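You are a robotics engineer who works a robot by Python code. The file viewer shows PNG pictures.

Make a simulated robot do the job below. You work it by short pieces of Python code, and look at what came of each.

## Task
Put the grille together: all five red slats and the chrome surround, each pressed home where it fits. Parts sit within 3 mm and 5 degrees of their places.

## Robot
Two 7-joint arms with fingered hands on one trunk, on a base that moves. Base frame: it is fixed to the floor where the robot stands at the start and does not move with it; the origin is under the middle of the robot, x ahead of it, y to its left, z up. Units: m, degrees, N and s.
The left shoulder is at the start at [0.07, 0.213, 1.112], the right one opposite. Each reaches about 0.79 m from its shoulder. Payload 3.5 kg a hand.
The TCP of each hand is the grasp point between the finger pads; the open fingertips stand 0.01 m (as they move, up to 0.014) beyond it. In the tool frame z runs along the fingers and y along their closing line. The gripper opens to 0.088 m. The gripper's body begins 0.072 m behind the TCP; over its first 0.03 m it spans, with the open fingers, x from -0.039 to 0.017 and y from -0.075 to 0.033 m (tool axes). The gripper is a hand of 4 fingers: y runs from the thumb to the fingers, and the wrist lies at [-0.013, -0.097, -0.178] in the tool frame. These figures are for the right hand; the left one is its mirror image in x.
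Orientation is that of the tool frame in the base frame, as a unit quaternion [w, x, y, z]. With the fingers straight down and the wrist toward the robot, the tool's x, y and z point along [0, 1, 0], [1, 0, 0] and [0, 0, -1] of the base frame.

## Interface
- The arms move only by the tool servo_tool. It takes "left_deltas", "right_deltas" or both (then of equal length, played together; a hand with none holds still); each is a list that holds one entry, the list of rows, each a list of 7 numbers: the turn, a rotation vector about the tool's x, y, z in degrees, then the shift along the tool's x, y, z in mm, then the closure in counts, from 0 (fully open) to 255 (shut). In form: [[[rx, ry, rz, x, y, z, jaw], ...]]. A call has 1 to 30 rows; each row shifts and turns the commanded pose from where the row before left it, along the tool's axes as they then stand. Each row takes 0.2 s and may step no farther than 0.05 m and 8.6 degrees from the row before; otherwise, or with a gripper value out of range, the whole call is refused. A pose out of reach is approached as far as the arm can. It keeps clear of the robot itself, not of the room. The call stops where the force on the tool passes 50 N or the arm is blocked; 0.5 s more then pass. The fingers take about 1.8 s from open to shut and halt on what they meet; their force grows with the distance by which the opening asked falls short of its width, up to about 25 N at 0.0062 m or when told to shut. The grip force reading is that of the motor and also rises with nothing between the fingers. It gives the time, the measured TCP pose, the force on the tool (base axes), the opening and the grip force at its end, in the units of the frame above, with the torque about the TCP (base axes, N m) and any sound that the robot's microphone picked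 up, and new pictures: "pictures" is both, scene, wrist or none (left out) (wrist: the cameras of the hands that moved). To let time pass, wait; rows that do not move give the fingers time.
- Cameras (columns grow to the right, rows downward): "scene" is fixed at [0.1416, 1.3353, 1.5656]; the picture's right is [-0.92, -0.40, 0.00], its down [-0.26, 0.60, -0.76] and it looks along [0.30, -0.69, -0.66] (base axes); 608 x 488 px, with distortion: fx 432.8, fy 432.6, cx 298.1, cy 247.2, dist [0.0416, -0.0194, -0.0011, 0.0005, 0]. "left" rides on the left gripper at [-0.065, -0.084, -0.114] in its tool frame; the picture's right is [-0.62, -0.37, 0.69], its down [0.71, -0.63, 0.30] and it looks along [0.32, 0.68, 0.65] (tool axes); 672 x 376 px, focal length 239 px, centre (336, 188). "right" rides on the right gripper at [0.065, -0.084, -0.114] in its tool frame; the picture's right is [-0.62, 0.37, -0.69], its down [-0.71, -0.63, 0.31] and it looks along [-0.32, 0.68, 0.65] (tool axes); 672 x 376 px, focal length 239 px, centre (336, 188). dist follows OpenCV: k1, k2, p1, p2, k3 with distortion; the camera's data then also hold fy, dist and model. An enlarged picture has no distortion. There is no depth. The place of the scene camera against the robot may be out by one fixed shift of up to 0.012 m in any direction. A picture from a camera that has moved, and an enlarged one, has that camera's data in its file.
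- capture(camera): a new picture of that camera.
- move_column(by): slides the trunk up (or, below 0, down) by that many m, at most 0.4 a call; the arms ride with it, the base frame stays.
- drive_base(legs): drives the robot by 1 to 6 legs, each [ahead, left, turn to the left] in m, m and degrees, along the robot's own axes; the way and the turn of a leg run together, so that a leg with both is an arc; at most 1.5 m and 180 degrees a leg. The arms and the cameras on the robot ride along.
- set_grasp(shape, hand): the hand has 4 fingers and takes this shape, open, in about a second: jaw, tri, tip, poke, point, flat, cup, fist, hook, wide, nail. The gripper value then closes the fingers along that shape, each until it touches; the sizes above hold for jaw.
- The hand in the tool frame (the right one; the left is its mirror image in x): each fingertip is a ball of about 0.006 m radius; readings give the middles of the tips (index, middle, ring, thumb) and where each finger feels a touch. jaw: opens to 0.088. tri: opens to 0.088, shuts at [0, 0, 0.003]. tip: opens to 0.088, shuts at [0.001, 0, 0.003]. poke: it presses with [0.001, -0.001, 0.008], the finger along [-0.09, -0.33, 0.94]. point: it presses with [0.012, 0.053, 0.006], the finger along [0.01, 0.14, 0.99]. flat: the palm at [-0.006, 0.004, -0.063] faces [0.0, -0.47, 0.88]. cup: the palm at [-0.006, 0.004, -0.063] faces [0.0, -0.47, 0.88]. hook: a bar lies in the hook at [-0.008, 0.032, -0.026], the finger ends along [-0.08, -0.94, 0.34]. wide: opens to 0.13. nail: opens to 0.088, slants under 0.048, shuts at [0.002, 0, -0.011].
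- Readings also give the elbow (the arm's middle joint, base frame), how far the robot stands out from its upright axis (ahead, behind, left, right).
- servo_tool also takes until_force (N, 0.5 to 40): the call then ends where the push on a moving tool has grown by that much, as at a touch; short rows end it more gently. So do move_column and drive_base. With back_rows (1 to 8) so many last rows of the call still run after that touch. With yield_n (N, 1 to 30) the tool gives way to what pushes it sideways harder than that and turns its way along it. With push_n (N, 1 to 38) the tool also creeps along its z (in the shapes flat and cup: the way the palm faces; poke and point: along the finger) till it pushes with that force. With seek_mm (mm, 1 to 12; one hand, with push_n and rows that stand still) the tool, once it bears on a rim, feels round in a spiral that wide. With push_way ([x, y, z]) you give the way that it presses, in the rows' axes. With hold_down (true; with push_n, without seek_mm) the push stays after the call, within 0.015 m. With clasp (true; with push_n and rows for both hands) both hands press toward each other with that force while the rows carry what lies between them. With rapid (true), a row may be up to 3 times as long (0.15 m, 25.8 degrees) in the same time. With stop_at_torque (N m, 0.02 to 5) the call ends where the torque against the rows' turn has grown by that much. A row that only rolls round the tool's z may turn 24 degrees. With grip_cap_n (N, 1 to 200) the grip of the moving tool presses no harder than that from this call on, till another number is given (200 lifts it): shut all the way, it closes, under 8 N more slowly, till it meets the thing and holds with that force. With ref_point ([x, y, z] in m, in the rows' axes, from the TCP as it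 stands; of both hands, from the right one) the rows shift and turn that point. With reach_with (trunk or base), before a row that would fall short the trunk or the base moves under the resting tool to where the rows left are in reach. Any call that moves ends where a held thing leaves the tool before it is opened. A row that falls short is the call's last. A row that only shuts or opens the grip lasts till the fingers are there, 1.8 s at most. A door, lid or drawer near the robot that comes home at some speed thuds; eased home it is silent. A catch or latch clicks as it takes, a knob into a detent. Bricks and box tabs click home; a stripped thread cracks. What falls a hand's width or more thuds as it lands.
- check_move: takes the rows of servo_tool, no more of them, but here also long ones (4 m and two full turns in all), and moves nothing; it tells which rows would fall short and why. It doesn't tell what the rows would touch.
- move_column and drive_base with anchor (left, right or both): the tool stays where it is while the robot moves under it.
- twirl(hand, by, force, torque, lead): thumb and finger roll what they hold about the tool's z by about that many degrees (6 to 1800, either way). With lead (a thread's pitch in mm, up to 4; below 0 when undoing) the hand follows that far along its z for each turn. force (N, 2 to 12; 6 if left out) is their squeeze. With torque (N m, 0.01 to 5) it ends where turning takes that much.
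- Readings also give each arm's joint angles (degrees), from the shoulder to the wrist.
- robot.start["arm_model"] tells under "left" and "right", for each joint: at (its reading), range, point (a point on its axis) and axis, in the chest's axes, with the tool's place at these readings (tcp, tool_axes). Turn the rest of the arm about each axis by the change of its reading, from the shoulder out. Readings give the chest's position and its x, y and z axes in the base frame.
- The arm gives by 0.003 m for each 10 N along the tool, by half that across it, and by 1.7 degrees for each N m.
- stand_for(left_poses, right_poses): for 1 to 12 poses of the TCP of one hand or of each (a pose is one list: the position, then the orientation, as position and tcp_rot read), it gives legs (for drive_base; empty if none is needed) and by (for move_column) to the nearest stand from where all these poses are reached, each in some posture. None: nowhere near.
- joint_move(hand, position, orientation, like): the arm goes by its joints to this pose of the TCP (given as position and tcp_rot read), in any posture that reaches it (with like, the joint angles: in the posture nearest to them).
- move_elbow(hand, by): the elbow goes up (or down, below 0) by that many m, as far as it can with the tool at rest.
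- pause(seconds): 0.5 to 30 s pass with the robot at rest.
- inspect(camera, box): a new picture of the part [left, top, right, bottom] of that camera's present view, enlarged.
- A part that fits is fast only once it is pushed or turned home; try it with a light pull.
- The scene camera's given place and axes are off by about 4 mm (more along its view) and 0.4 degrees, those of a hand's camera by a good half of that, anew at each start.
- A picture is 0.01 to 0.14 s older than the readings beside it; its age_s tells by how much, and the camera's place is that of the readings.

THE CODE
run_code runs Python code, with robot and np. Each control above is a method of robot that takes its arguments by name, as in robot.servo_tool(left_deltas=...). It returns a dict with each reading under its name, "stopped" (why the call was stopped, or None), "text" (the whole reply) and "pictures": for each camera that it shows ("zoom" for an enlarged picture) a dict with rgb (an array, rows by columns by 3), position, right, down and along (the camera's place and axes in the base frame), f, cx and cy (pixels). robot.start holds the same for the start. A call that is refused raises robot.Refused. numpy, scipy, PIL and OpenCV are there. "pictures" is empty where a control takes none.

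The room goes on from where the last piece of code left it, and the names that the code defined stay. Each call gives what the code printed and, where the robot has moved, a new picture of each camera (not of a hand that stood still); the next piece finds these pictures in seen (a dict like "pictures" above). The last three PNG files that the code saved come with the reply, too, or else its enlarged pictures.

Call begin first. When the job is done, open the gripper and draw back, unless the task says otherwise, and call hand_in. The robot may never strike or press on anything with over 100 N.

Request:
begin()

```text
The code runs in /workdir/runs/start0.
time_s: 0.0
left_position: [0.3266, 0.4563, 1.0377]
left_tcp_rot: [0.0, 0.707, 0.707, -0.002]
left_ft_force: [0.0, 1.0, 0.0]
left_moment: [-0.01, -0.03, -0.02]
left_grip_width: 0.0878
left_grip_force: 0.0
left_shape: jaw
left_fingertips: [[-0.005, 0.0494, 0.0019], [0.009, 0.0503, 0.0035], [0.0231, 0.05, -0.0001], [-0.0004, -0.0501, 0.0016]]
left_joint angles: [162.5, 5.5, -76.4, 124.5, -55.8, -19.6, -41.7]
left_elbow: [0.165, 0.2689, 1.3864]
right_position: [0.5037, 0.0624, 1.1449]
right_tcp_rot: [0.0, 0.707, 0.707, -0.001]
right_ft_force: [-0.3, 0.2, -0.3]
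right_moment: [0.0, 0.0, -0.03]
right_grip_width: 0.0876
right_grip_force: 0.1
right_shape: jaw
right_fingertips: [[0.0045, 0.0488, 0.0024], [-0.0094, 0.0496, 0.0035], [-0.0237, 0.0502, 0.0004], [0.0005, -0.0503, 0.0013]]
right_joint angles: [151.1, -9.0, 60.4, 76.3, 62.4, -30.7, -3.3]
right_elbow: [0.2231, -0.1435, 1.3569]
trunk travel left (down, up): [-0.675, 0.165]
robot x, y, heading: [0.0005, -0.0017, 0.0]
stands out: [0.567, 0.265, 0.52, 0.272]
chest position: [0.0031, 0.0027, 1.1117]
chest axes: [[1.0, 0.0, -0.0022], [0.0, 1.0, -0.0016], [0.0022, 0.0016, 1.0]]
at 0 s; pictures: scene, right, left
```

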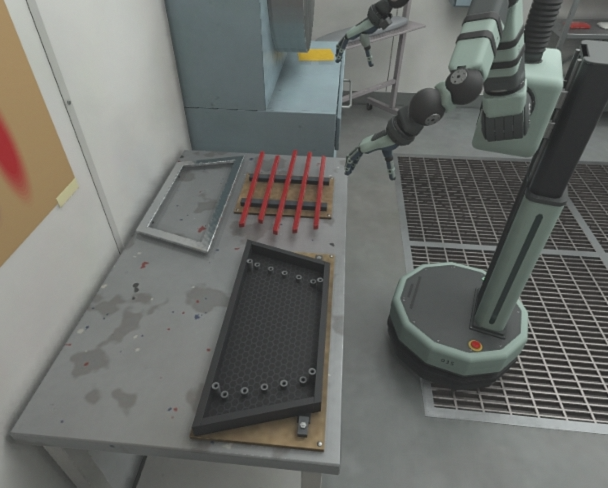

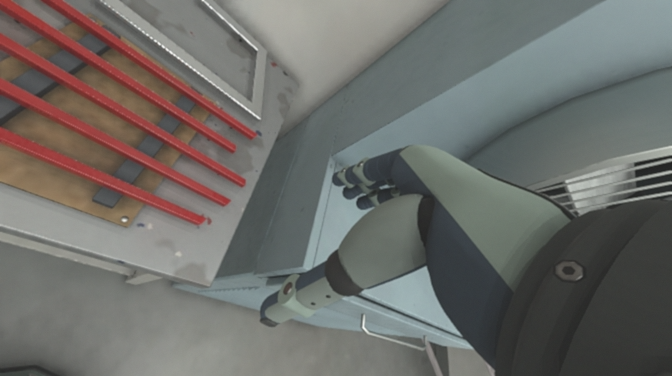

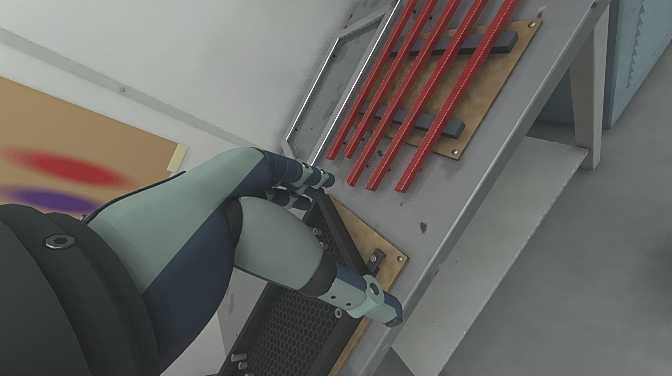

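```python
import numpy as np, json
from PIL import Image
print(robot.start.keys())
for k,v in robot.start['pictures'].items():
    print(k,{a:(b if a!='rgb' else b.shape) for a,b in v.items()})
print(robot.start['arm_model'])
def zoom(cam,box,name):
    r=robot.inspect(camera=cam,box=box)
    p=r['pictures']['zoom']
    Image.fromarray(p['rgb']).save(name)
    return p
z1=zoom('scene',[180,225,350,455],'z1.png')
z2=zoom('scene',[225,140,345,245],'z2.png')
z3=zoom('scene',[125,145,255,260],'z3.png')
print({a:(b if a!='rgb' else b.shape) for a,b in z1.items()})
```

```text
dict_keys(['stopped', 'text', 'time_s', 'left_position', 'left_tcp_rot', 'left_ft_force', 'left_moment', 'left_grip_width', 'left_grip_force', 'left_shape', 'left_fingertips', 'left_joint angles', 'left_elbow', 'right_position', 'right_tcp_rot', 'right_ft_force', 'right_moment', 'right_grip_width', 'right_grip_force', 'right_shape', 'right_fingertips', 'right_joint angles', 'right_elbow', 'trunk travel left (down, up)', 'robot x, y, heading', 'stands out', 'chest position', 'chest axes', 'pictures', 'arm_model'])
scene {'position': array([0.1416, 1.3353, 1.5656]), 'right': array([-0.9181, -0.3964,  0.    ]), 'down': array([-0.26 ,  0.602, -0.755]), 'along': array([ 0.2993, -0.6931, -0.6557]), 'f': 432.8, 'cx': 298.1, 'cy': 247.2, 'fy': 432.6, 'dist': array([ 0.0416, -0.0194, -0.0011,  0.0005,  0.    ]), 'model': 'radial', 'age_s': 0.104, 'rgb': (488, 608, 3)}
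right {'position': array([0.4181, 0.1276, 1.2598]), 'right': array([ 0.3689, -0.6193,  0.6931]), 'down': array([-0.6308, -0.7145, -0.3027]), 'along': array([ 0.6827, -0.3256, -0.6542]), 'f': 238.7, 'cx': 336.0, 'cy': 188.0, 'age_s': 0.118, 'rgb': (376, 672, 3)}
left {'position': array([0.2443, 0.3927, 1.1506]), 'right': array([-0.3694, -0.62  , -0.6922]), 'down': array([-0.6308,  0.7143, -0.3032]), 'along': array([ 0.6824,  0.3247, -0.655 ]), 'f': 238.7, 'cx': 336.0, 'cy': 188.0, 'age_s': 0.09, 'rgb': (376, 672, 3)}
{'left': {'at': [162.46, 5.45, -76.39, 124.54, -55.82, -19.6, -41.75], 'range': [[-66.0, 170.0], [-23.0, 147.0], [-147.0, 147.0], [2.0, 144.0], [-84.0, 84.0], [-115.0, 115.0], [-172.0, 172.0]], 'point': [[0.0675, 0.1436, 0.0005], [0.0675, 0.2111, 0.0007], [0.0939, 0.2194, 0.0848], [0.1611, 0.2666, 0.2765], [0.17, 0.4497, 0.1485], [0.2256, 0.4659, 0.1052], [0.2588, 0.466, 0.0614]], 'axis': [[0.0, -1.0, -0.0016], [-0.9542, -0.0005, 0.2993], [-0.2979, -0.0935, -0.95], [-0.9341, 0.2338, 0.2699], [0.357, 0.6257, 0.6936], [0.5302, -0.7471, 0.4009], [-0.6047, -0.0017, 0.7965]], 'slides': [False, False, False, False, False, False, False], 'tcp': [0.3231, 0.4537, -0.0723], 'tool_axes': [[0.0001, 1.0, 0.0023], [1.0, -0.0001, 0.0036], [0.0036, 0.0023, -1.0]]}, 'right': {'at': [151.1, -9.03, 60.37, 76.33, 62.42, -30.71, -3.33], 'range': [[-66.0, 170.0], [-23.0, 147.0], [-147.0, 147.0], [2.0, 144.0], [-84.0, 84.0], [-115.0, 115.0], [-172.0, 172.0]], 'point': [[0.0675, -0.1472, 0.0001], [0.0675, -0.2147, 0.0], [0.1096, -0.2009, 0.0766], [0.2184, -0.144, 0.2452], [0.3334, 0.0476, 0.2406], [0.4003, 0.0456, 0.2134], [0.4336, 0.0456, 0.1696]], 'axis': [[0.0, -1.0, -0.0016], [0.8765, 0.0008, -0.4814], [0.4754, 0.1555, 0.8659], [-0.7992, 0.4877, 0.3512], [-0.375, 0.052, -0.9256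], [-0.0463, -0.9982, -0.0373], [0.6045, 0.0017, -0.7966]], 'slides': [False, False, False, False, False, False, False], 'tcp': [0.4978, 0.0585, 0.0359], 'tool_axes': [[0.0001, 1.0, 0.0022], [1.0, -0.0001, 0.0034], [0.0034, 0.0022, -1.0]]}}
{'position': array([0.1416, 1.3353, 1.5656]), 'right': array([-0.9181, -0.3964,  0.    ]), 'down': array([-0.26 ,  0.602, -0.755]), 'along': array([ 0.2993, -0.6931, -0.6557]), 'f': 920.8, 'cx': 374.0, 'cy': 47.1, 'age_s': 0.104, 'rgb': (486, 608, 3)}
at 0 s; pictures: z1.png, z2.png, z3.png
```

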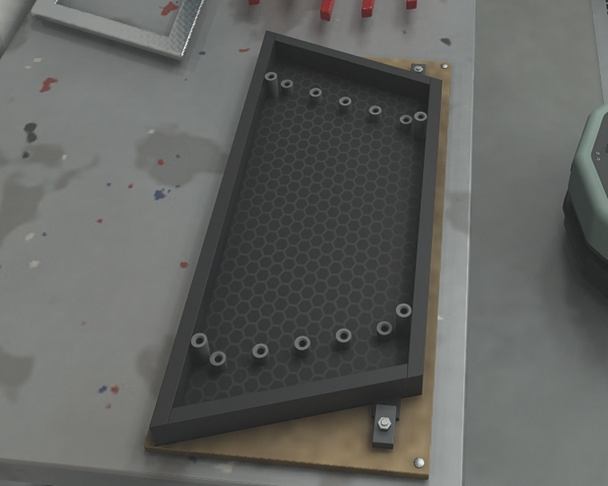

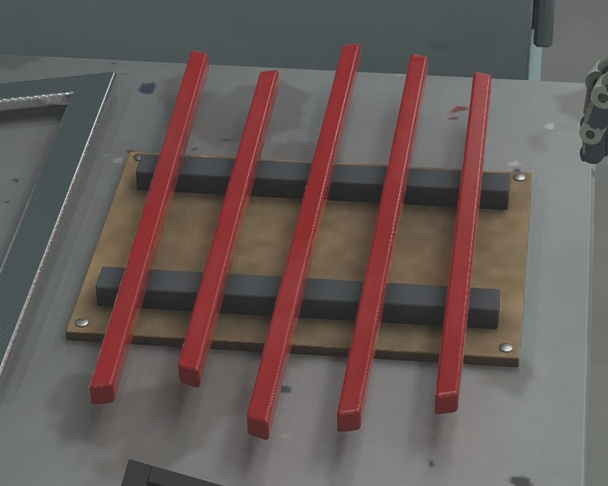

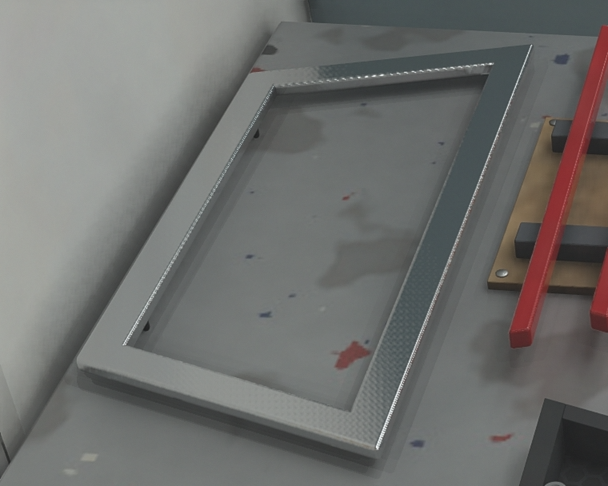

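```python
z1=zoom('scene',[235,235,335,305],'z1.png')
z2=zoom('scene',[195,355,335,440],'z2.png')
z3=zoom('left',[300,0,540,200],'z3.png')
```

```text
at 0 s; pictures: z1.png, z2.png, z3.png
```

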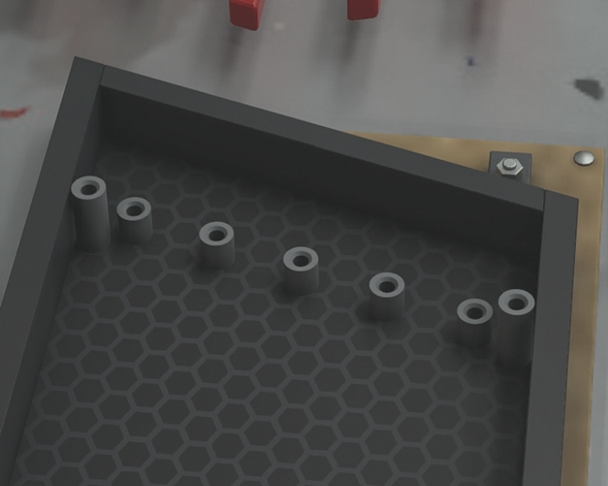

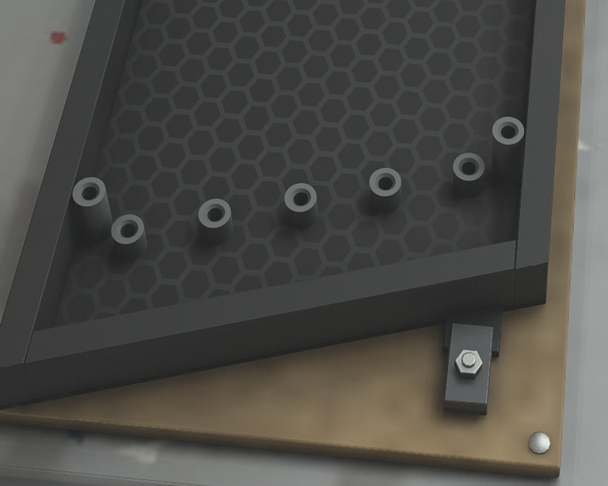

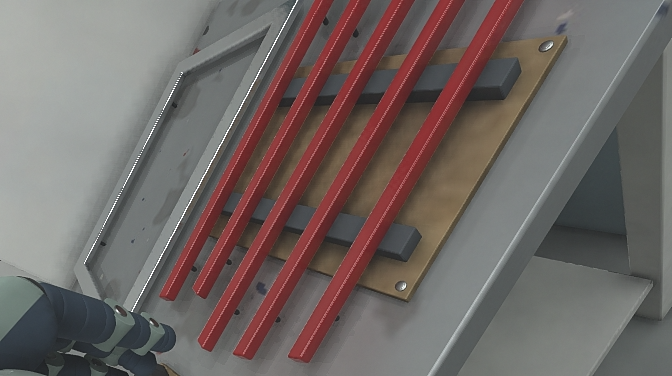

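```python
import cv2
from scipy.spatial.transform import Rotation as Rot
def ray(p,u,v):
    fx=p['f']; fy=p.get('fy',fx)
    x=(u-p['cx'])/fx; y=(v-p['cy'])/fy
    if 'dist' in p and p['dist'] is not None:
        K=np.array([[fx,0,p['cx']],[0,fy,p['cy']],[0,0,1.]])
        x,y=cv2.undistortPoints(np.array([[[u,v]]],float),K,np.array(p['dist'],float))[0,0]
    d=np.array(p['right'])*x+np.array(p['down'])*y+np.array(p['along'])
    return np.array(p['position'],float), d/np.linalg.norm(d)
def onz(p,u,v,z):
    o,d=ray(p,u,v); return o+d*(z-o[2])/d[2]
def tri(*obs):
    A=np.zeros((3,3));b=np.zeros(3);R=[]
    for p,u,v in obs:
        o,d=ray(p,u,v);M=np.eye(3)-np.outer(d,d);A+=M;b+=M@o;R.append((o,M))
    X=np.linalg.solve(A,b)
    return X,[round(float(np.linalg.norm(M@(X-o)))*1000,1) for o,M in R]
def proj(p,X):
    X=np.asarray(X,float)
    d=X-np.array(p['position']); z=d@np.array(p['along'])
    x=d@np.array(p['right'])/z; y=d@np.array(p['down'])/z
    if 'dist' in p and p['dist'] is not None:
        k1,k2,p1,p2,k3=p['dist']; r2=x*x+y*y
        s=1+k1*r2+k2*r2*r2+k3*r2**3
        x,y=x*s+2*p1*x*y+p2*(r2+2*x*x), y*s+p1*(r2+2*y*y)+2*p2*x*y
    return np.stack([p['cx']+p['f']*x, p['cy']+p.get('fy',p['f'])*y],-1)
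np.set_printoptions(precision=4,suppress=True,linewidth=150)
zl=z3
zs=zoom('scene',[225,140,345,245],'z2.png')
zr=zoom('right',[0,0,300,290],'z1.png')
print(tri((zl,401,286),(zs,506,348)))
print(tri((zl,545,46),(zs,520,177),(robot.start['pictures']['right'],124,218)))
print(tri((zl,298,356),(zs,447,396)))
print(tri((zl,166,296),(zs,103,390)))
```

```text
(array([0.4644, 0.3591, 0.7996]), [1.3, 1.3])
(array([0.5179, 0.1722, 0.8086]), [5.4, 6.4, 4.9])
(array([0.4675, 0.455 , 0.829 ]), [1.4, 1.4])
(array([0.6607, 0.5277, 0.8279]), [0.7, 0.7])
at 0 s; pictures: z2.png, z1.png
```

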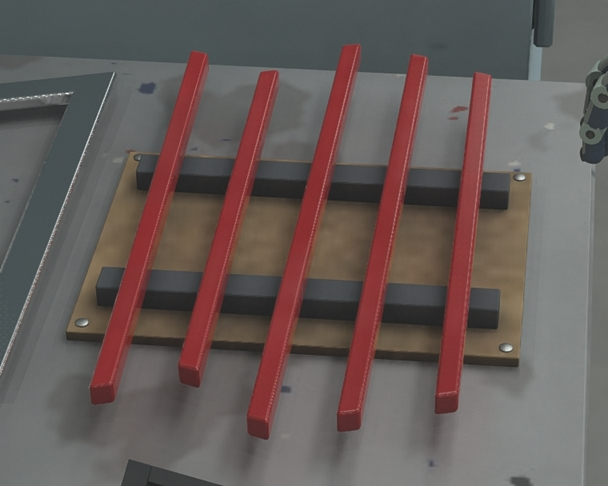

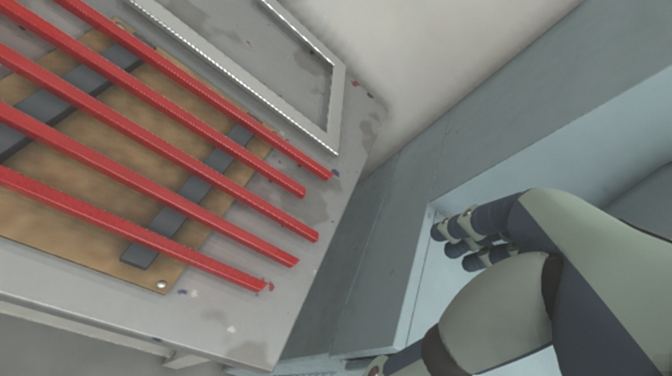

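```python
from PIL import ImageDraw
def ortho(p,z,xr,yr,res,name=None,grid=0.1,T=None):
    # picture: up=+x, left=+y
    xs=np.arange(xr[1],xr[0],-res); ys=np.arange(yr[1],yr[0],-res)
    Y,X=np.meshgrid(ys,xs)
    P=np.stack([X,Y,np.full_like(X,z)],-1)
    if T is not None: P=T(P)
    uv=proj(p,P).astype(np.float32)
    img=cv2.remap(p['rgb'],uv[...,0],uv[...,1],cv2.INTER_CUBIC)
    front=((P-np.array(p['position']))@np.array(p['along']))>0.01
    img[~front]=0
    im=Image.fromarray(img); d=ImageDraw.Draw(im)
    if grid:
        for x in np.arange(np.ceil(xr[0]/grid)*grid,xr[1],grid):
            r=(xr[1]-x)/res; d.line([(0,r),(12,r)],fill=(255,255,0)); d.text((14,r-5),'%.2f'%x,fill=(255,255,0))
            for y in np.arange(np.ceil(yr[0]/grid)*grid,yr[1],grid):
                c=(yr[1]-y)/res; d.line([(c-3,r),(c+3,r)],fill=(0,255,255)); d.line([(c,r-3),(c,r+3)],fill=(0,255,255))
        for y in np.arange(np.ceil(yr[0]/grid)*grid,yr[1],grid):
            c=(yr[1]-y)/res; d.line([(c,0),(c,12)],fill=(255,255,0)); d.text((c-10,14),'%.2f'%y,fill=(255,255,0))
    if name: im.save(name)
    return im
S0=robot.start['pictures']['scene']
ortho(S0,0.82,[0.1,1.1],[-0.1,1.35],0.0014,'o.png')
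for nm,(u,v) in dict(a=(10,436),b=(340,465),c=(346,159),d=(184,151)).items(): print(nm,onz(S0,u,v,0.79))
```

```text
a [0.7658 1.1972 0.79  ]
b [0.2027 1.0121 0.79  ]
c [0.529  0.0084 0.79  ]
d [1.0902 0.1891 0.79  ]
at 0 s; pictures: o.png
```

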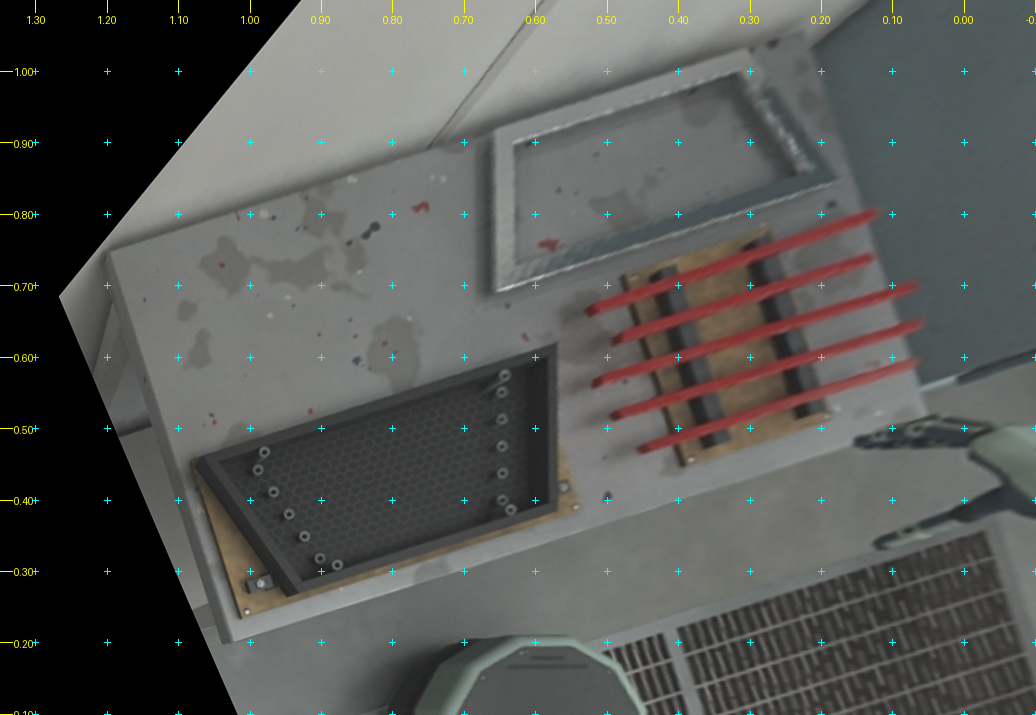

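```python
import time
ST=dict(robot.start)
def upd(r):
    global ST
    for k,v in r.items():
        if k not in('pictures',): ST[k]=v
    return r
def q2R(q): return Rot.from_quat([q[1],q[2],q[3],q[0]]).as_matrix()
def R2q(R):
    x,y,z,w=Rot.from_matrix(R).as_quat(); return [float(w),float(x),float(y),float(z)]
def pose(h): return np.array(ST[h+'_position'],float), q2R(ST[h+'_tcp_rot'])
TH=np.radians(18.0)
RT=Rot.from_rotvec([0,0,TH]).as_matrix()   # table frame -> base
def T2B(p): return np.asarray(p,float)@RT.T
def B2T(p): return np.asarray(p,float)@RT
RD=np.array([[0,1,0],[1,0,0],[0,0,-1.]]).T
def Rz(a): return Rot.from_rotvec([0,0,np.radians(a)]).as_matrix()
def Ry(a): return Rot.from_rotvec([0,np.radians(a),0]).as_matrix()
def Rx(a): return Rot.from_rotvec([np.radians(a),0,0]).as_matrix()
def Rdown(yaw=0,pitch=0,roll=0):
    # orientation in table frame; pitch>0 tips the fingers forward
    return Rz(yaw)@Ry(-pitch)@Rx(roll)@RD
def poseT(h):
    p,R=pose(h); return B2T(p),RT.T@R
def show(h):
    p,R=poseT(h); e=Rot.from_matrix(R@RD.T).as_euler('ZYX',degrees=True)
    print(h,'T',p,'yaw,pitch,roll',np.round([e[0],-e[1],e[2]],2),'F',np.round(B2T(ST[h+'_ft_force']),1),'M',np.round(B2T(ST[h+'_moment']),2),'w',ST[h+'_grip_width'],'gf',ST[h+'_grip_force'],'J',ST[h+'_joint angles'])
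r=upd(robot.drive_base(legs=[[0,0,18],[0.16,0.36,0]]))
print(r['text'])
show('left');show('right')
```

```text
time_s: 4.0
left_position: [0.2084, 0.9281, 1.0352]
left_tcp_rot: [0.001, 0.588, 0.809, -0.002]
left_ft_force: [0.0, 0.3, -0.3]
left_moment: [0.03, 0.02, -0.04]
left_grip_width: 0.0878
left_grip_force: 0.1
left_shape: jaw
left_fingertips: [[-0.005, 0.0494, 0.0019], [0.009, 0.0503, 0.0035], [0.0231, 0.05, -0.0001], [-0.0004, -0.0501, 0.0016]]
left_joint angles: [162.4, 5.6, -76.3, 124.4, -55.8, -19.7, -41.7]
left_elbow: [0.1124, 0.6971, 1.3861]
right_position: [0.4974, 0.6067, 1.1439]
right_tcp_rot: [0.001, 0.587, 0.809, -0.002]
right_ft_force: [0.5, 0.4, 0.4]
right_moment: [0.0, 0.0, 0.04]
right_grip_width: 0.0876
right_grip_force: 0.2
right_shape: jaw
right_fingertips: [[0.0045, 0.0488, 0.0024], [-0.0094, 0.0496, 0.0035], [-0.0237, 0.0502, 0.0004], [0.0005, -0.0503, 0.0013]]
right_joint angles: [151.0, -9.2, 60.3, 76.1, 62.4, -30.9, -3.4]
right_elbow: [0.2943, 0.3256, 1.3586]
trunk travel left (down, up): [-0.675, 0.165]
robot x, y, heading: [0.0354, 0.3872, 18.0]
stands out: [0.568, 0.265, 0.522, 0.271]
chest position: [0.0399, 0.3939, 1.1122]
chest axes: [[0.9507, 0.31, -0.0025], [-0.31, 0.9507, -0.0025], [0.0016, 0.0031, 1.0]]
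left T [0.485  0.8183 1.0352] yaw,pitch,roll [-0.02 -0.12 -0.23] F [ 0.1  0.3 -0.3] M [ 0.03  0.01 -0.04] w 0.0878 gf 0.1 J [162.4, 5.6, -76.3, 124.4, -55.8, -19.7, -41.7]
right T [0.6605 0.4233 1.1439] yaw,pitch,roll [ 0.07 -0.12 -0.23] F [0.6 0.2 0.4] M [0.   0.   0.04] w 0.0876 gf 0.2 J [151.0, -9.2, 60.3, 76.1, 62.4, -30.9, -3.4]
at 4 s; pictures: scene, right, left
```

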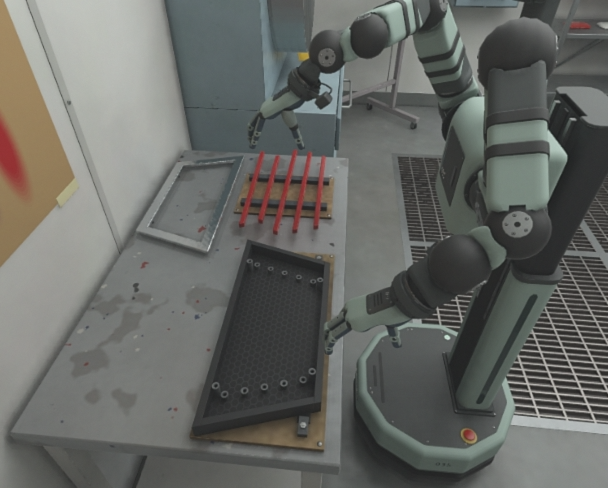

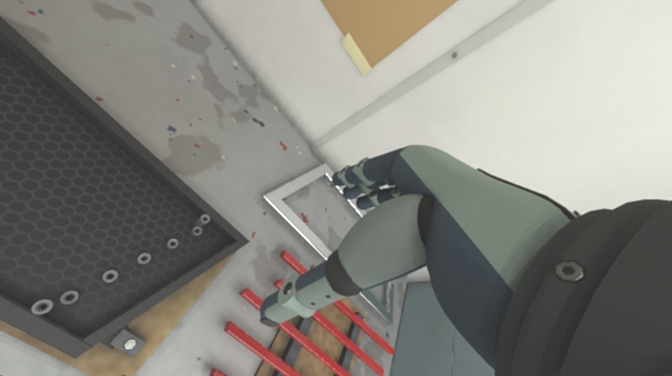

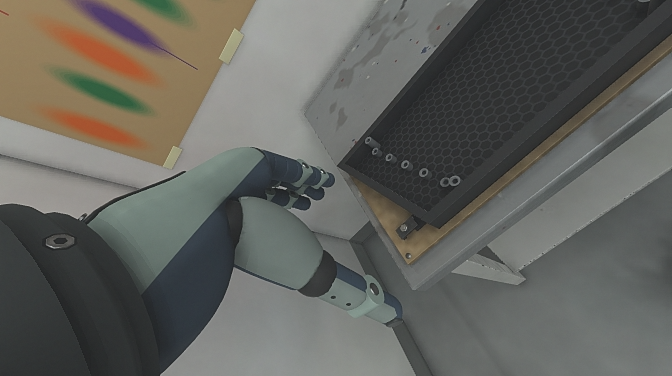

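```python
JAW={'left':0,'right':0}
def plan(p0,R0,p1,R1,jaw,step=0.03,astep=6,n=None):
    dp=p1-p0; rv=Rot.from_matrix(R0.T@R1).as_rotvec()
    if n is None:
        n=max(1,int(np.ceil(np.linalg.norm(dp)/step-1e-9)),int(np.ceil(np.degrees(np.linalg.norm(rv))/astep-1e-9)))
    rows=[];R=R0.copy();dR=Rot.from_rotvec(rv/n).as_matrix()
    for i in range(n):
        s=R.T@(dp/n)*1000
        rows.append([float(x) for x in np.degrees(rv/n)]+[float(x) for x in s]+[int(jaw)])
        R=R@dR
    return rows
def nsteps(p0,R0,p1,R1,step,astep):
    return max(1,int(np.ceil(np.linalg.norm(p1-p0)/step-1e-9)),int(np.ceil(np.degrees(Rot.from_matrix(R0.T@R1).magnitude())/astep-1e-9)))
def chk(h,p,R):
    p0,R0=poseT(h)
    rows=plan(p0,R0,np.array(p,float),R,JAW[h],0.045,8)
    r=robot.check_move(**{h+'_deltas':[rows]})
    return r['text']
def go(h,p=None,R=None,step=0.03,astep=6,jaw=None,hold=0,quiet=False,**kw):
    p0,R0=poseT(h)
    p=p0 if p is None else np.array(p,float); R=R0 if R is None else R
    if jaw is not None: JAW[h]=jaw
    rows=plan(p0,R0,p,R,JAW[h],step,astep)+[[0,0,0,0,0,0,int(JAW[h])]]*hold
    for i in range(0,len(rows),30):
        r=upd(robot.servo_tool(**{h+'_deltas':[rows[i:i+30]]},**kw))
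        if r['stopped']: print('STOPPED',r['stopped']); break
    if not quiet: show(h)
    return r
for h,p in [('left',[0.667,0.614,0.85]),('left',[0.58,0.614,0.85]),('left',[0.75,0.614,0.85]),('left',[0.78,0.106,0.83]),('right',[0.78,0.106,0.83]),('right',[0.57,0.106,0.83]),('right',[0.58,0.614,0.85]),('right',[0.75,0.614,0.85])]:
    print(h,p,chk(h,p,Rdown()))
```

```text
left [0.667, 0.614, 0.85] every row is in reach
left fingertips at the last pose, as now bent (base frame): [[0.492, 0.799, 0.849], [0.489, 0.812, 0.848], [0.484, 0.826, 0.851], [0.396, 0.773, 0.85]]
left [0.58, 0.614, 0.85] every row is in reach
left fingertips at the last pose, as now bent (base frame): [[0.409, 0.772, 0.849], [0.406, 0.785, 0.848], [0.402, 0.798, 0.851], [0.314, 0.746, 0.85]]
left [0.75, 0.614, 0.85] every row is in reach
left fingertips at the last pose, as now bent (base frame): [[0.571, 0.824, 0.849], [0.568, 0.838, 0.848], [0.563, 0.851, 0.851], [0.476, 0.799, 0.85]]
left [0.78, 0.106, 0.83] left hand would fall short: row 5, 12, 17, 18 (row 5: the arm would meet the robot's body; short by 0.008 m and 0.0 degrees; no clear posture reaches the last pose from here; it does with the base 0.0 m ahead and -0.2 to the left; with reach_with the robot looks for a place from which the rows are in reach)
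left fingertips at the last pose, as now bent (base frame): [[0.757, 0.351, 0.829], [0.754, 0.364, 0.828], [0.749, 0.378, 0.831], [0.661, 0.325, 0.83]]
right [0.78, 0.106, 0.83] every row is in reach
right fingertips at the last pose, as now bent (base frame): [[0.753, 0.36, 0.829], [0.759, 0.347, 0.828], [0.763, 0.334, 0.831], [0.661, 0.325, 0.83]]
right [0.57, 0.106, 0.83] every row is in reach
right fingertips at the last pose, as now bent (base frame): [[0.554, 0.295, 0.829], [0.559, 0.282, 0.828], [0.563, 0.269, 0.831], [0.461, 0.26, 0.83]]
right [0.58, 0.614, 0.85] right hand would fall short: row 3, 5, 6, 7, 8 (row 3: the arm would meet the robot's body; short by 0.023 m and 0.0 degrees; no clear posture reaches the last pose from here; it does with the base 0.071 m ahead and 0.071 to the left; it does with the tool turned by [14.0, 27.0, 0.0] degrees about the base axes; with reach_with the robot looks for a place from which the rows are in reach)
right fingertips at the last pose, as now bent (base frame): [[0.406, 0.782, 0.85], [0.411, 0.769, 0.849], [0.416, 0.755, 0.852], [0.313, 0.746, 0.851]]
right [0.75, 0.614, 0.85] right hand would fall short: row 3, 4, 5, 6, 7, 8, 9 (row 3: the arm would meet the robot's body; short by 0.028 m and 0.0 degrees; no clear posture reaches the last pose from here; it does with the base 0.141 m ahead and 0.141 to the left; with reach_with the robot looks for a place from which the rows are in reach)
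right fingertips at the last pose, as now bent (base frame): [[0.568, 0.834, 0.85], [0.573, 0.821, 0.849], [0.577, 0.808, 0.852], [0.475, 0.799, 0.851]]
at 4 s; pictures: scene
```

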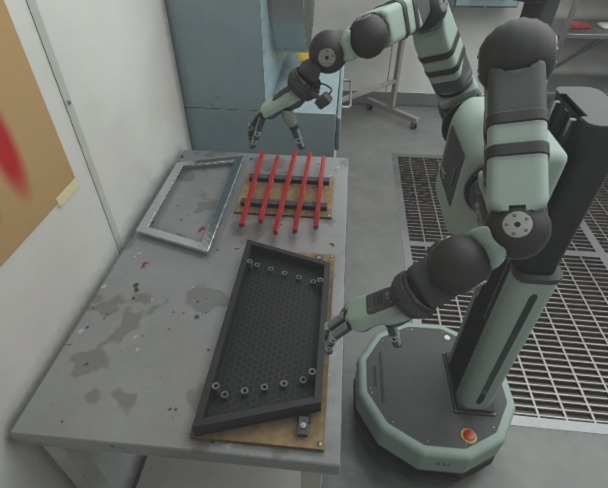

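```python
SZ={'left':(672,376),'right':(672,376),'scene':(608,488)}
BASEF={'left':(238.7,336,188),'right':(238.7,336,188),'scene':(432.8,298.1,247.2)}
def hires(cam,k=3,box=None):
    W,H=SZ[cam]
    if box is None: box=[0,0,W,H]
    x0,y0,x1,y1=[int(round(v)) for v in box]
    x0=max(0,x0);y0=max(0,y0);x1=min(W,x1);y1=min(H,y1)
    tw,th=int(W//k),int(H//k)
    xs=sorted(set(min(x,W-tw) for x in range(x0,x1,tw-2))); ys=sorted(set(min(y,H-th) for y in range(y0,y1,th-2)))
    f0,cx0,cy0=BASEF[cam]
    F=f0*k; CX=(cx0-x0)*k; CY=(cy0-y0)*k
    out=np.zeros((int((y1-y0)*k),int((x1-x0)*k),3),np.uint8)
    for y in ys:
        for x in xs:
            p=robot.inspect(camera=cam,box=[x,y,x+tw,y+th])['pictures']['zoom']
            s=F/p['f']
            M=np.array([[s,0,CX-s*p['cx']],[0,s,CY-s*p['cy']]])
            w=cv2.warpAffine(p['rgb'],M,(out.shape[1],out.shape[0]),flags=cv2.INTER_LINEAR,borderMode=cv2.BORDER_REPLICATE)
            m=cv2.warpAffine(np.full(p['rgb'].shape[:2],255,np.uint8),M,(out.shape[1],out.shape[0]),flags=cv2.INTER_LINEAR)
            out[m>250]=w[m>250]
    q={a:np.array(p[a],float) for a in('position','right','down','along')}
    q.update(f=F,cx=CX,cy=CY,rgb=out,cam=cam)
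    if cam!='scene': q['tcp']=pose(cam)
    return q
def save(p,name,box=None,s=1):
    im=Image.fromarray(p['rgb'] if isinstance(p,dict) else p)
    if box: im=im.crop(box)
    if s!=1: im=im.resize((int(im.width*s),int(im.height*s)),Image.LANCZOS)
    im.save(name)
go('right',[0.68,0.08,1.02],Rdown())
go('left',[0.68,0.76,1.0],Rdown())
t=time.time()
L1=hires('left',2); R1=hires('right',2)
print(time.time()-t)
save(L1,'a.png');save(R1,'b.png')
```

```text
right T [0.6786 0.0791 1.0209] yaw,pitch,roll [ 0.07 -0.09 -0.07] F [-0.1 -0.1 -0.3] M [0.03 0.   0.  ] w 0.0876 gf 0.0 J [150.8, 47.3, 36.7, 110.9, 51.9, -3.3, -32.9]
left T [0.6785 0.7611 1.0015] yaw,pitch,roll [-0.02 -0.07  0.09] F [-0.2 -0.6 -0.7] M [-0.01  0.01  0.03] w 0.0878 gf 0.1 J [139.6, -0.5, -53.4, 99.7, -52.3, -6.6, -7.3]
21.660367250442505
at 10 s; pictures: scene, right, left, a.png, b.png
```

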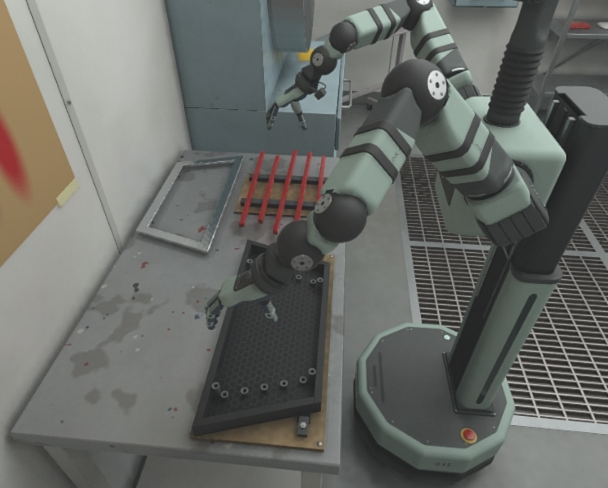

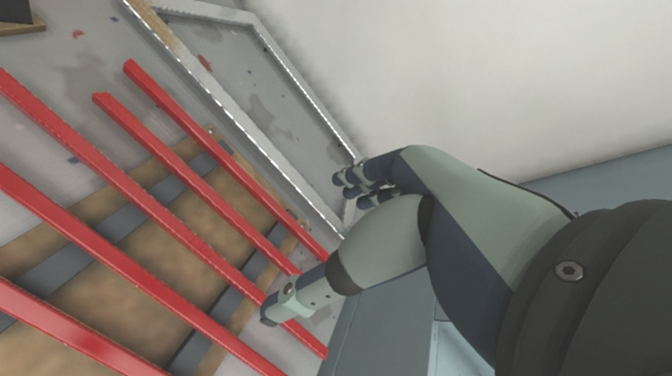

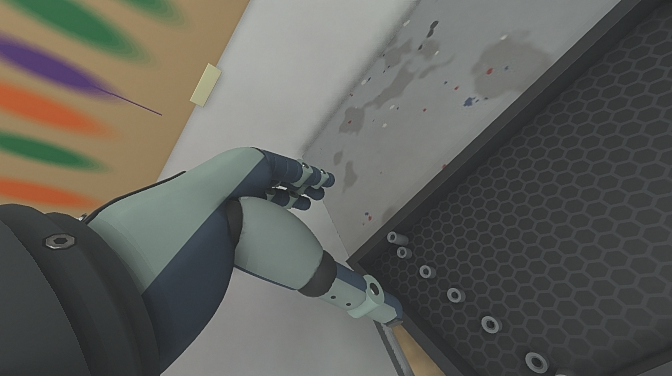

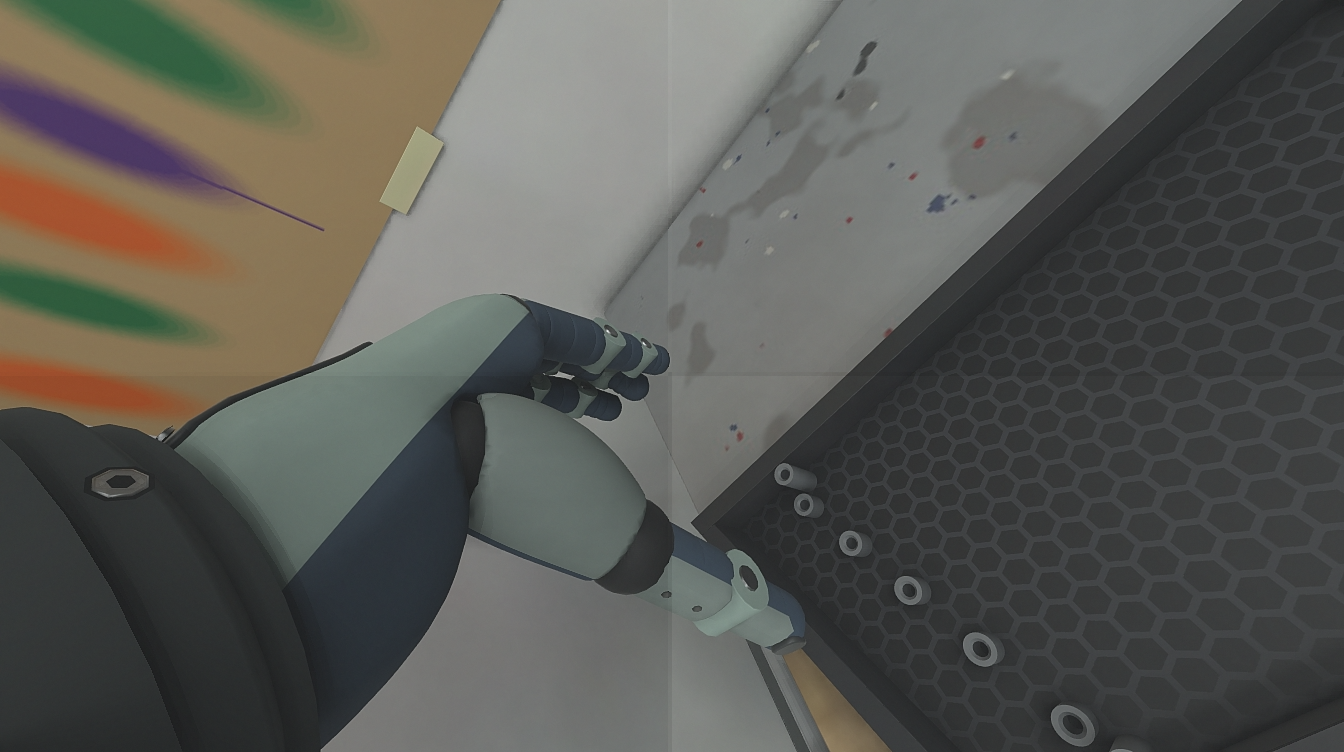

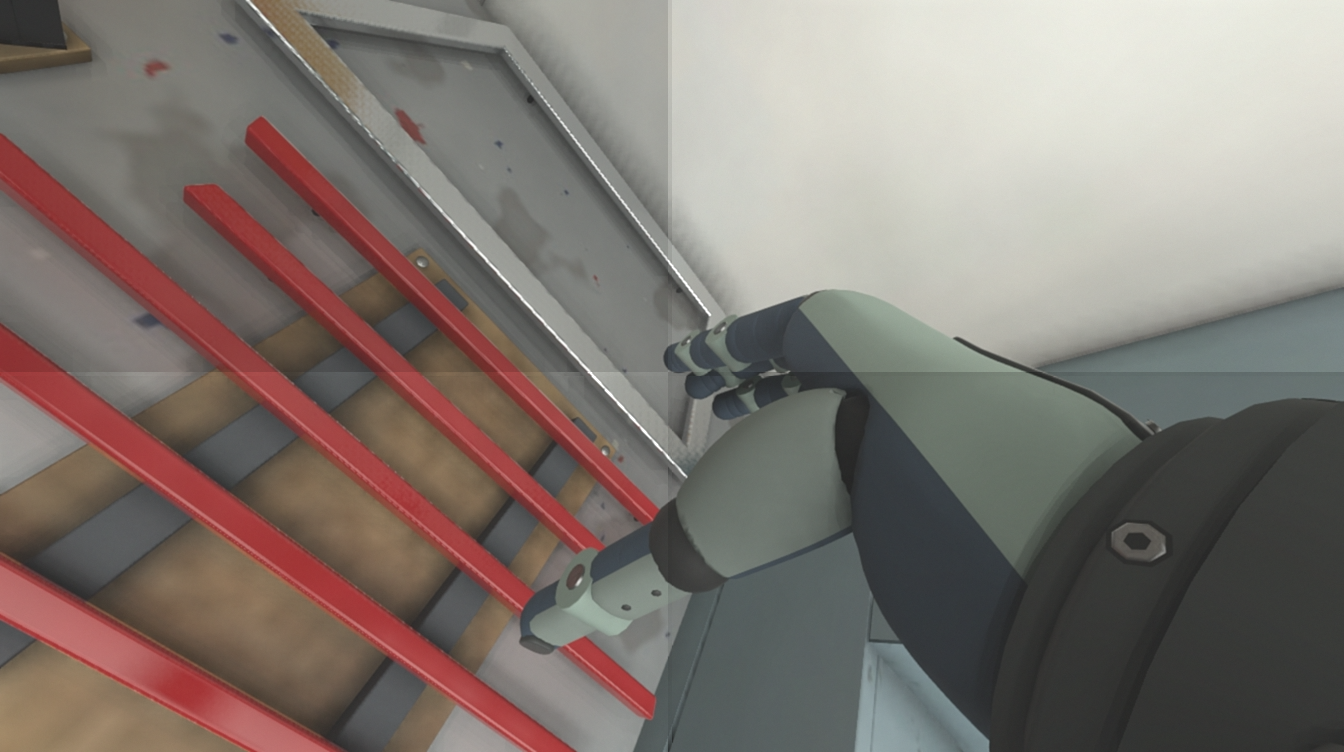

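```python
sl=[(89,192),(128,229),(214,213),(300,197),(385,182),(468,167),(508,130)]
ll=[(785,475),(804,505),(851,544),(908,590),(980,649),(1073,725)]
for a,b in zip(sl,ll):
    X,e=tri((z2,*a),(L1,*b)); print(B2T(X),e)
sr=[(89,188),(134,210),(216,234),(301,259),(387,285),(474,311),(516,302)]
names=['TB','5','4','3','2','1','TF']
print(robot.start['text'][-200:])
```

```text
[0.7419 0.7994 0.838 ] [0.4, 0.4]
[0.7252 0.8061 0.8224] [0.3, 0.3]
[0.6889 0.7953 0.8225] [0.9, 0.9]
[0.6527 0.7841 0.8228] [1.0, 1.0]
[0.6162 0.7733 0.8228] [1.3, 1.3]
[0.5798 0.7623 0.8231] [1.8, 1.8]
bot x, y, heading: [0.0005, -0.0017, 0.0]
stands out: [0.567, 0.265, 0.52, 0.272]
chest position: [0.0031, 0.0027, 1.1117]
chest axes: [[1.0, 0.0, -0.0022], [0.0, 1.0, -0.0016], [0.0022, 0.0016, 1.0]]
at 10 s; pictures: none, as the robot has not moved
```

```python
from scipy import ndimage as ndi, optimize as opt
SK={}
for n,a in zip(names,sl): SK['L'+n]=B2T(onz(z2,*a,0.838 if n[0]=='T' else 0.8226))
for n,a in zip(names,sr): SK['R'+n]=B2T(onz(z1,*a,0.838 if n[0]=='T' else 0.8226))
for k,v in SK.items(): print(k,v)
def camnow(cam):
    if cam=='scene': return S0
    p=robot.capture(camera=cam)['pictures'][cam]; p=dict(p); p['cam']=cam; p['tcp']=pose(cam); return p
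def zoomat(cam,c,XT,k=6):
    W,H=SZ[cam]; u,v=proj(c,T2B(XT))
    if not(3<u<W-3 and 3<v<H-3): return None
    tw,th=W/k,H/k
    x=min(max(u-tw/2,0),W-tw); y=min(max(v-th/2,0),H-th)
    p=dict(robot.inspect(camera=cam,box=[int(x),int(y),int(x+tw),int(y+th)])['pictures']['zoom'])
    p['cam']=cam
    if cam!='scene': p['tcp']=pose(cam)
    return p
def rect(p,XT,half=0.012,res=0.0001):
    g=np.arange(half,-half-1e-9,-res); Bq,Aq=np.meshgrid(g,g)
    P=T2B(np.stack([XT[0]+Aq,XT[1]+Bq,np.full_like(Aq,XT[2])],-1))
    uv=proj(p,P).astype(np.float32)
    return cv2.remap(p['rgb'],uv[...,0],uv[...,1],cv2.INTER_CUBIC)
c=camnow('left'); ims=[]
for n in ['LTB','L5','L4','L3','L2','L1']:
    p=zoomat('left',c,SK[n]); ims.append(rect(p,SK[n]))
save(np.clip(np.hstack(ims)*1.8,0,255).astype(np.uint8),'a.png')
```

```text
LTB [0.7423 0.7992 0.838 ]
L5 [0.7254 0.8061 0.8226]
L4 [0.6898 0.7951 0.8226]
L3 [0.6537 0.7839 0.8226]
L2 [0.6174 0.7731 0.8226]
L1 [0.5816 0.7622 0.8226]
LTF [0.5648 0.7518 0.838 ]
RTB [0.7399 0.4548 0.838 ]
R5 [0.7231 0.4499 0.8226]
R4 [0.6875 0.4609 0.8226]
R3 [0.6514 0.4721 0.8226]
R2 [0.6155 0.4836 0.8226]
R1 [0.5799 0.4949 0.8226]
RTF [0.5634 0.5036 0.838 ]
at 10 s; pictures: a.png
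```

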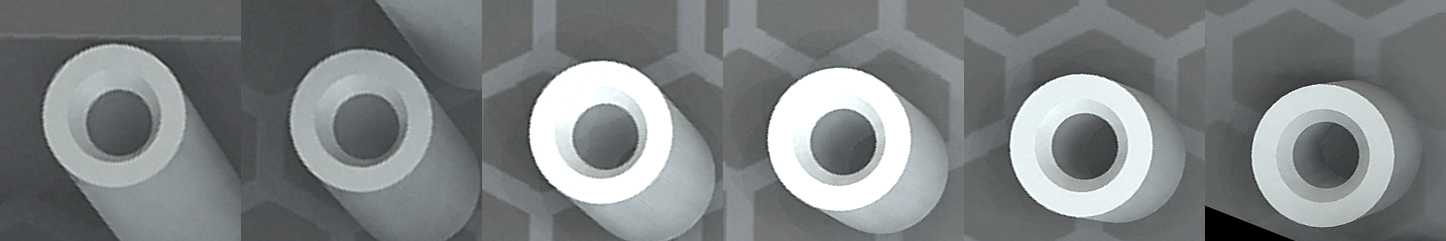

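```python
def findring(p,XT,r0=0.0071,half=0.016,res=0.0001,dbg=None):
    im=rect(p,XT,half,res); g=ndi.gaussian_filter(im.astype(float).mean(2),1.5)
    n=g.shape[0]; yy,xx=np.mgrid[-90:91,-90:91]; rr=np.hypot(xx,yy)*res
    k=((rr<r0)&(rr>r0-0.0015)).astype(float); k/=k.sum()
    k2=((rr>r0)&(rr<r0+0.0015)).astype(float); k2/=k2.sum()
    sc=cv2.filter2D(g,-1,k-k2)
    m=int(r0/res)+5; sub=sc[m:-m,m:-m]; iy,ix=np.unravel_index(sub.argmax(),sub.shape); cy,cx=iy+m,ix+m
    r=r0/res
    an=np.linspace(0,2*np.pi,120,endpoint=False)
    for it in range(3):
        rs=np.arange(r-8,r+8,0.25)
        v=ndi.map_coordinates(g,[cy+np.outer(np.sin(an),rs),cx+np.outer(np.cos(an),rs)],order=1)
        d=-np.gradient(v,axis=1); j=d.argmax(1); w=d.max(1); ex=cx+np.cos(an)*rs[j]; ey=cy+np.sin(an)*rs[j]
        ok=w>0.2*np.percentile(w,70)
        s=opt.least_squares(lambda q:(np.hypot(ex[ok]-q[0],ey[ok]-q[1])-q[2]),[cx,cy,r],loss='cauchy',f_scale=1.0)
        cx,cy,r=s.x
    q=float(np.median(np.abs(s.fun)))*res*1000
    X=np.array([XT[0]+half-cy*res,XT[1]+half-cx*res,XT[2]])
    if dbg is not None:
        im=im.copy(); cv2.circle(im,(int(round(cx)),int(round(cy))),int(round(r)),(255,0,0),1); dbg.append(im[::2,::2])
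    return X,r*res*1000,q
OBS=[]
def survey(cam,keys,dbg=None,store=True):
    c=camnow(cam); out={}
    for n in keys:
        p=zoomat(cam,c,SK[n])
        if p is None: continue
        X,r,q=findring(p,SK[n],dbg=dbg)
        good=q<0.15 and abs(r-7.1)<0.35
        print(cam,n,np.round((X-SK[n])[:2]*1000,2),'r %.2f q %.2f'%(r,q),'' if good else 'BAD')
        if good:
            u,v=proj(p,T2B(X)); pp={a:b for a,b in p.items() if a!='rgb'}
            out[n]=(pp,u,v)
            if store: OBS.append((cam,n,pp,u,v))
    return out
LK=['L'+n for n in names]; RK=['R'+n for n in names]
dbg=[]
survey('left',LK,dbg)
go('left',[0.62,0.92,0.98],Rdown())
survey('left',LK,dbg)
def sheet(ims,name,nc=7):
    h=max(i.shape[0] for i in ims); w=max(i.shape[1] for i in ims); nr=(len(ims)+nc-1)//nc
    o=np.zeros((h*nr,w*min(nc,len(ims)),3),np.uint8)
    for i,m in enumerate(ims): o[(i//nc)*h:(i//nc)*h+m.shape[0],(i%nc)*w:(i%nc)*w+m.shape[1]]=m
    save(o,name)
sheet(dbg,'a.png')
```

```text
left LTB [0.47 0.62] r 7.15 q 0.02 
left L5 [-0.02  0.02] r 7.12 q 0.02 
left L4 [-1.19  0.15] r 7.13 q 0.02 
left L3 [-1.89  0.43] r 7.14 q 0.02 
left L2 [-2.5   0.32] r 7.14 q 0.00 
left L1 [-3.54  0.25] r 7.14 q 0.00 
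left T [0.6199 0.9198 0.9812] yaw,pitch,roll [-0.02 -0.07  0.09] F [ 0.1  0.3 -0.1] M [ 0.   -0.02 -0.02] w 0.0878 gf 0.1 J [138.3, 26.7, -61.5, 80.3, -58.2, -15.3, -18.8]
left LTB [ 4.  -4.8] r 7.21 q 0.02 
left L5 [ 2.97 -4.59] r 7.17 q 0.02 
left L4 [ 1.63 -4.64] r 7.18 q 0.02 
left L3 [ 0.74 -4.53] r 7.18 q 0.02 
left L2 [-0.06 -4.79] r 7.19 q 0.02 
left L1 [-1.29 -5.02] r 7.19 q 0.00
at 12 s; pictures: scene, left, a.png
```

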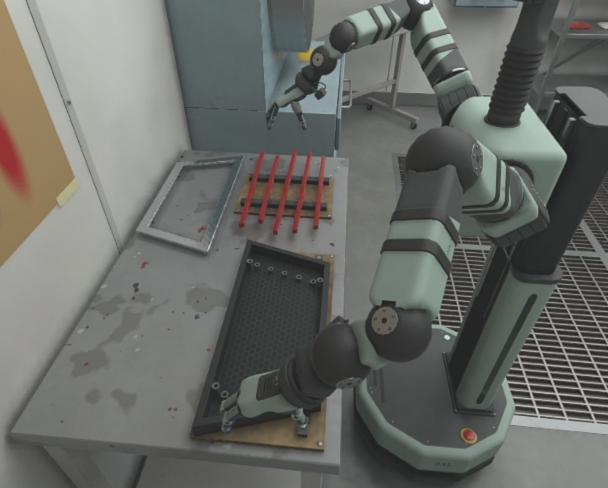

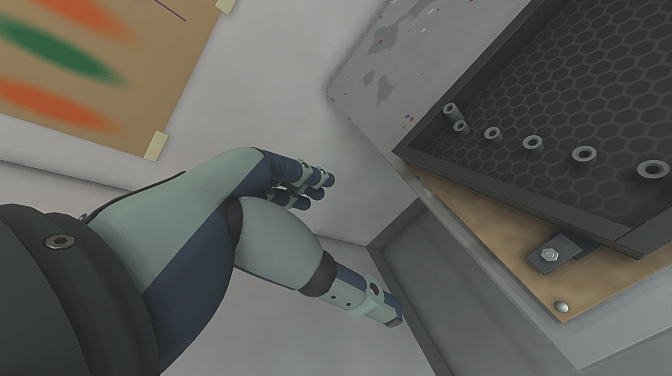

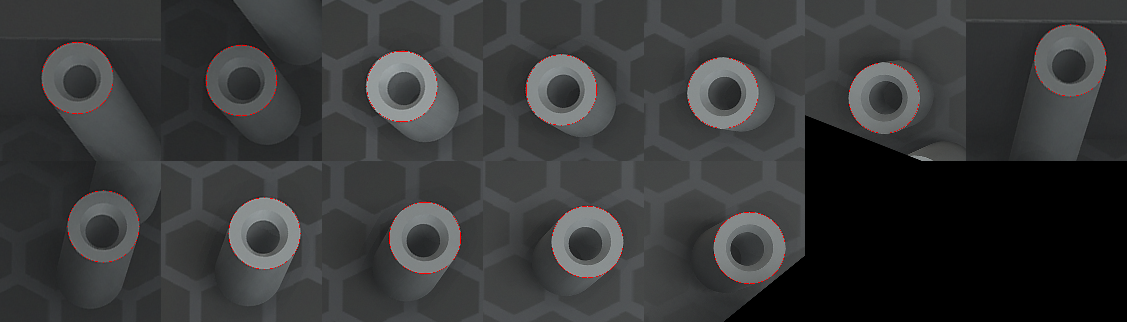

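```python
for k in SK: SK[k][2]+=0.007
for k in RK: SK[k][1]+=0.006
dbg=[]
for p,R,keys in [([0.60,0.86,0.95],Rdown(0,-10,0),LK),([0.66,0.80,0.95],Rdown(-30,0,0),LK),([0.58,0.64,0.97],Rdown(0,0,0),LK+RK)]:
    print(chk('left',p,R).split('\n')[0])
    go('left',p,R); survey('left',keys,dbg)
sheet(dbg,'a.png')
```

```text
every row is in reach
left T [0.6003 0.8597 0.9489] yaw,pitch,roll [ 0.1  -9.73 -0.26] F [-0.6 -0.6 -0.5] M [ 0.02 -0.05 -0.01] w 0.0878 gf 0.1 J [135.1, 15.2, -61.0, 93.9, -55.5, -14.9, -19.0]
left LTB [-2.48 -1.18] r 6.99 q 0.02 
left L5 [-2.64 -1.47] r 6.96 q 0.02 
left L4 [-2.94 -1.15] r 6.97 q 0.02 
left L3 [-2.79 -0.67] r 6.97 q 0.02 
left L2 [-2.5  -0.58] r 6.98 q 0.02 
left L1 [-2.64 -0.42] r 6.97 q 0.01 
left LTF [-2.33  0.68] r 7.00 q 0.00 
every row is in reach
left T [0.6588 0.7992 0.949 ] yaw,pitch,roll [-29.86  -0.25   0.06] F [-0.1 -0.1 -0.6] M [0.04 0.02 0.  ] w 0.0878 gf 0.2 J [131.8, 20.4, -51.6, 82.4, -67.2, -17.0, -34.9]
left LTB [-1.97 -1.93] r 6.97 q 0.02 
left L5 [-2.06 -2.27] r 6.94 q 0.02 
left L4 [-2.27 -1.88] r 6.95 q 0.02 
left L3 [-2.03 -1.34] r 6.95 q 0.02 
left L2 [-1.68 -1.18] r 6.96 q 0.00 
left L1 [-1.76 -0.97] r 6.96 q 0.00 
left LTF [-1.5   0.23] r 6.99 q 0.00 
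every row is in reach
left T [0.5798 0.6405 0.9719] yaw,pitch,roll [-0.18 -0.    0.  ] F [0.  0.4 0.7] M [ 0.02 -0.03  0.  ] w 0.0878 gf 0.2 J [157.1, -12.9, -37.2, 136.8, -38.3, 7.0, -16.4]
left LTB [ 7.52 -6.71] r 6.99 q 0.38 BAD
left L5 [-2.05 -2.53] r 6.90 q 0.37 BAD
left L4 [-0.69  0.05] r 7.10 q 0.32 BAD
left L3 [-8.71 -5.5 ] r 7.45 q 0.26 BAD
left L2 [-6.13  4.59] r 6.97 q 0.30 BAD
left L1 [-3.53 -2.68] r 6.94 q 0.02 
left LTF [-3.06 -0.69] r 6.97 q 0.02 
left RTB [-4.52 -8.51] r 7.04 q 0.02 
left R5 [-5.26 -9.51] r 7.00 q 0.02 
left R4 [-5.51 -8.71] r 7.02 q 0.02 
left R3 [-5.17 -8.14] r 7.01 q 0.02 
left R2 [-5.13 -7.87] r 7.01 q 0.02 
left R1 [-5.44 -7.32] r 7.00 q 0.02 
left RTF [-4.98 -6.51] r 7.03 q 0.00
at 18 s; pictures: scene, left, a.png
```

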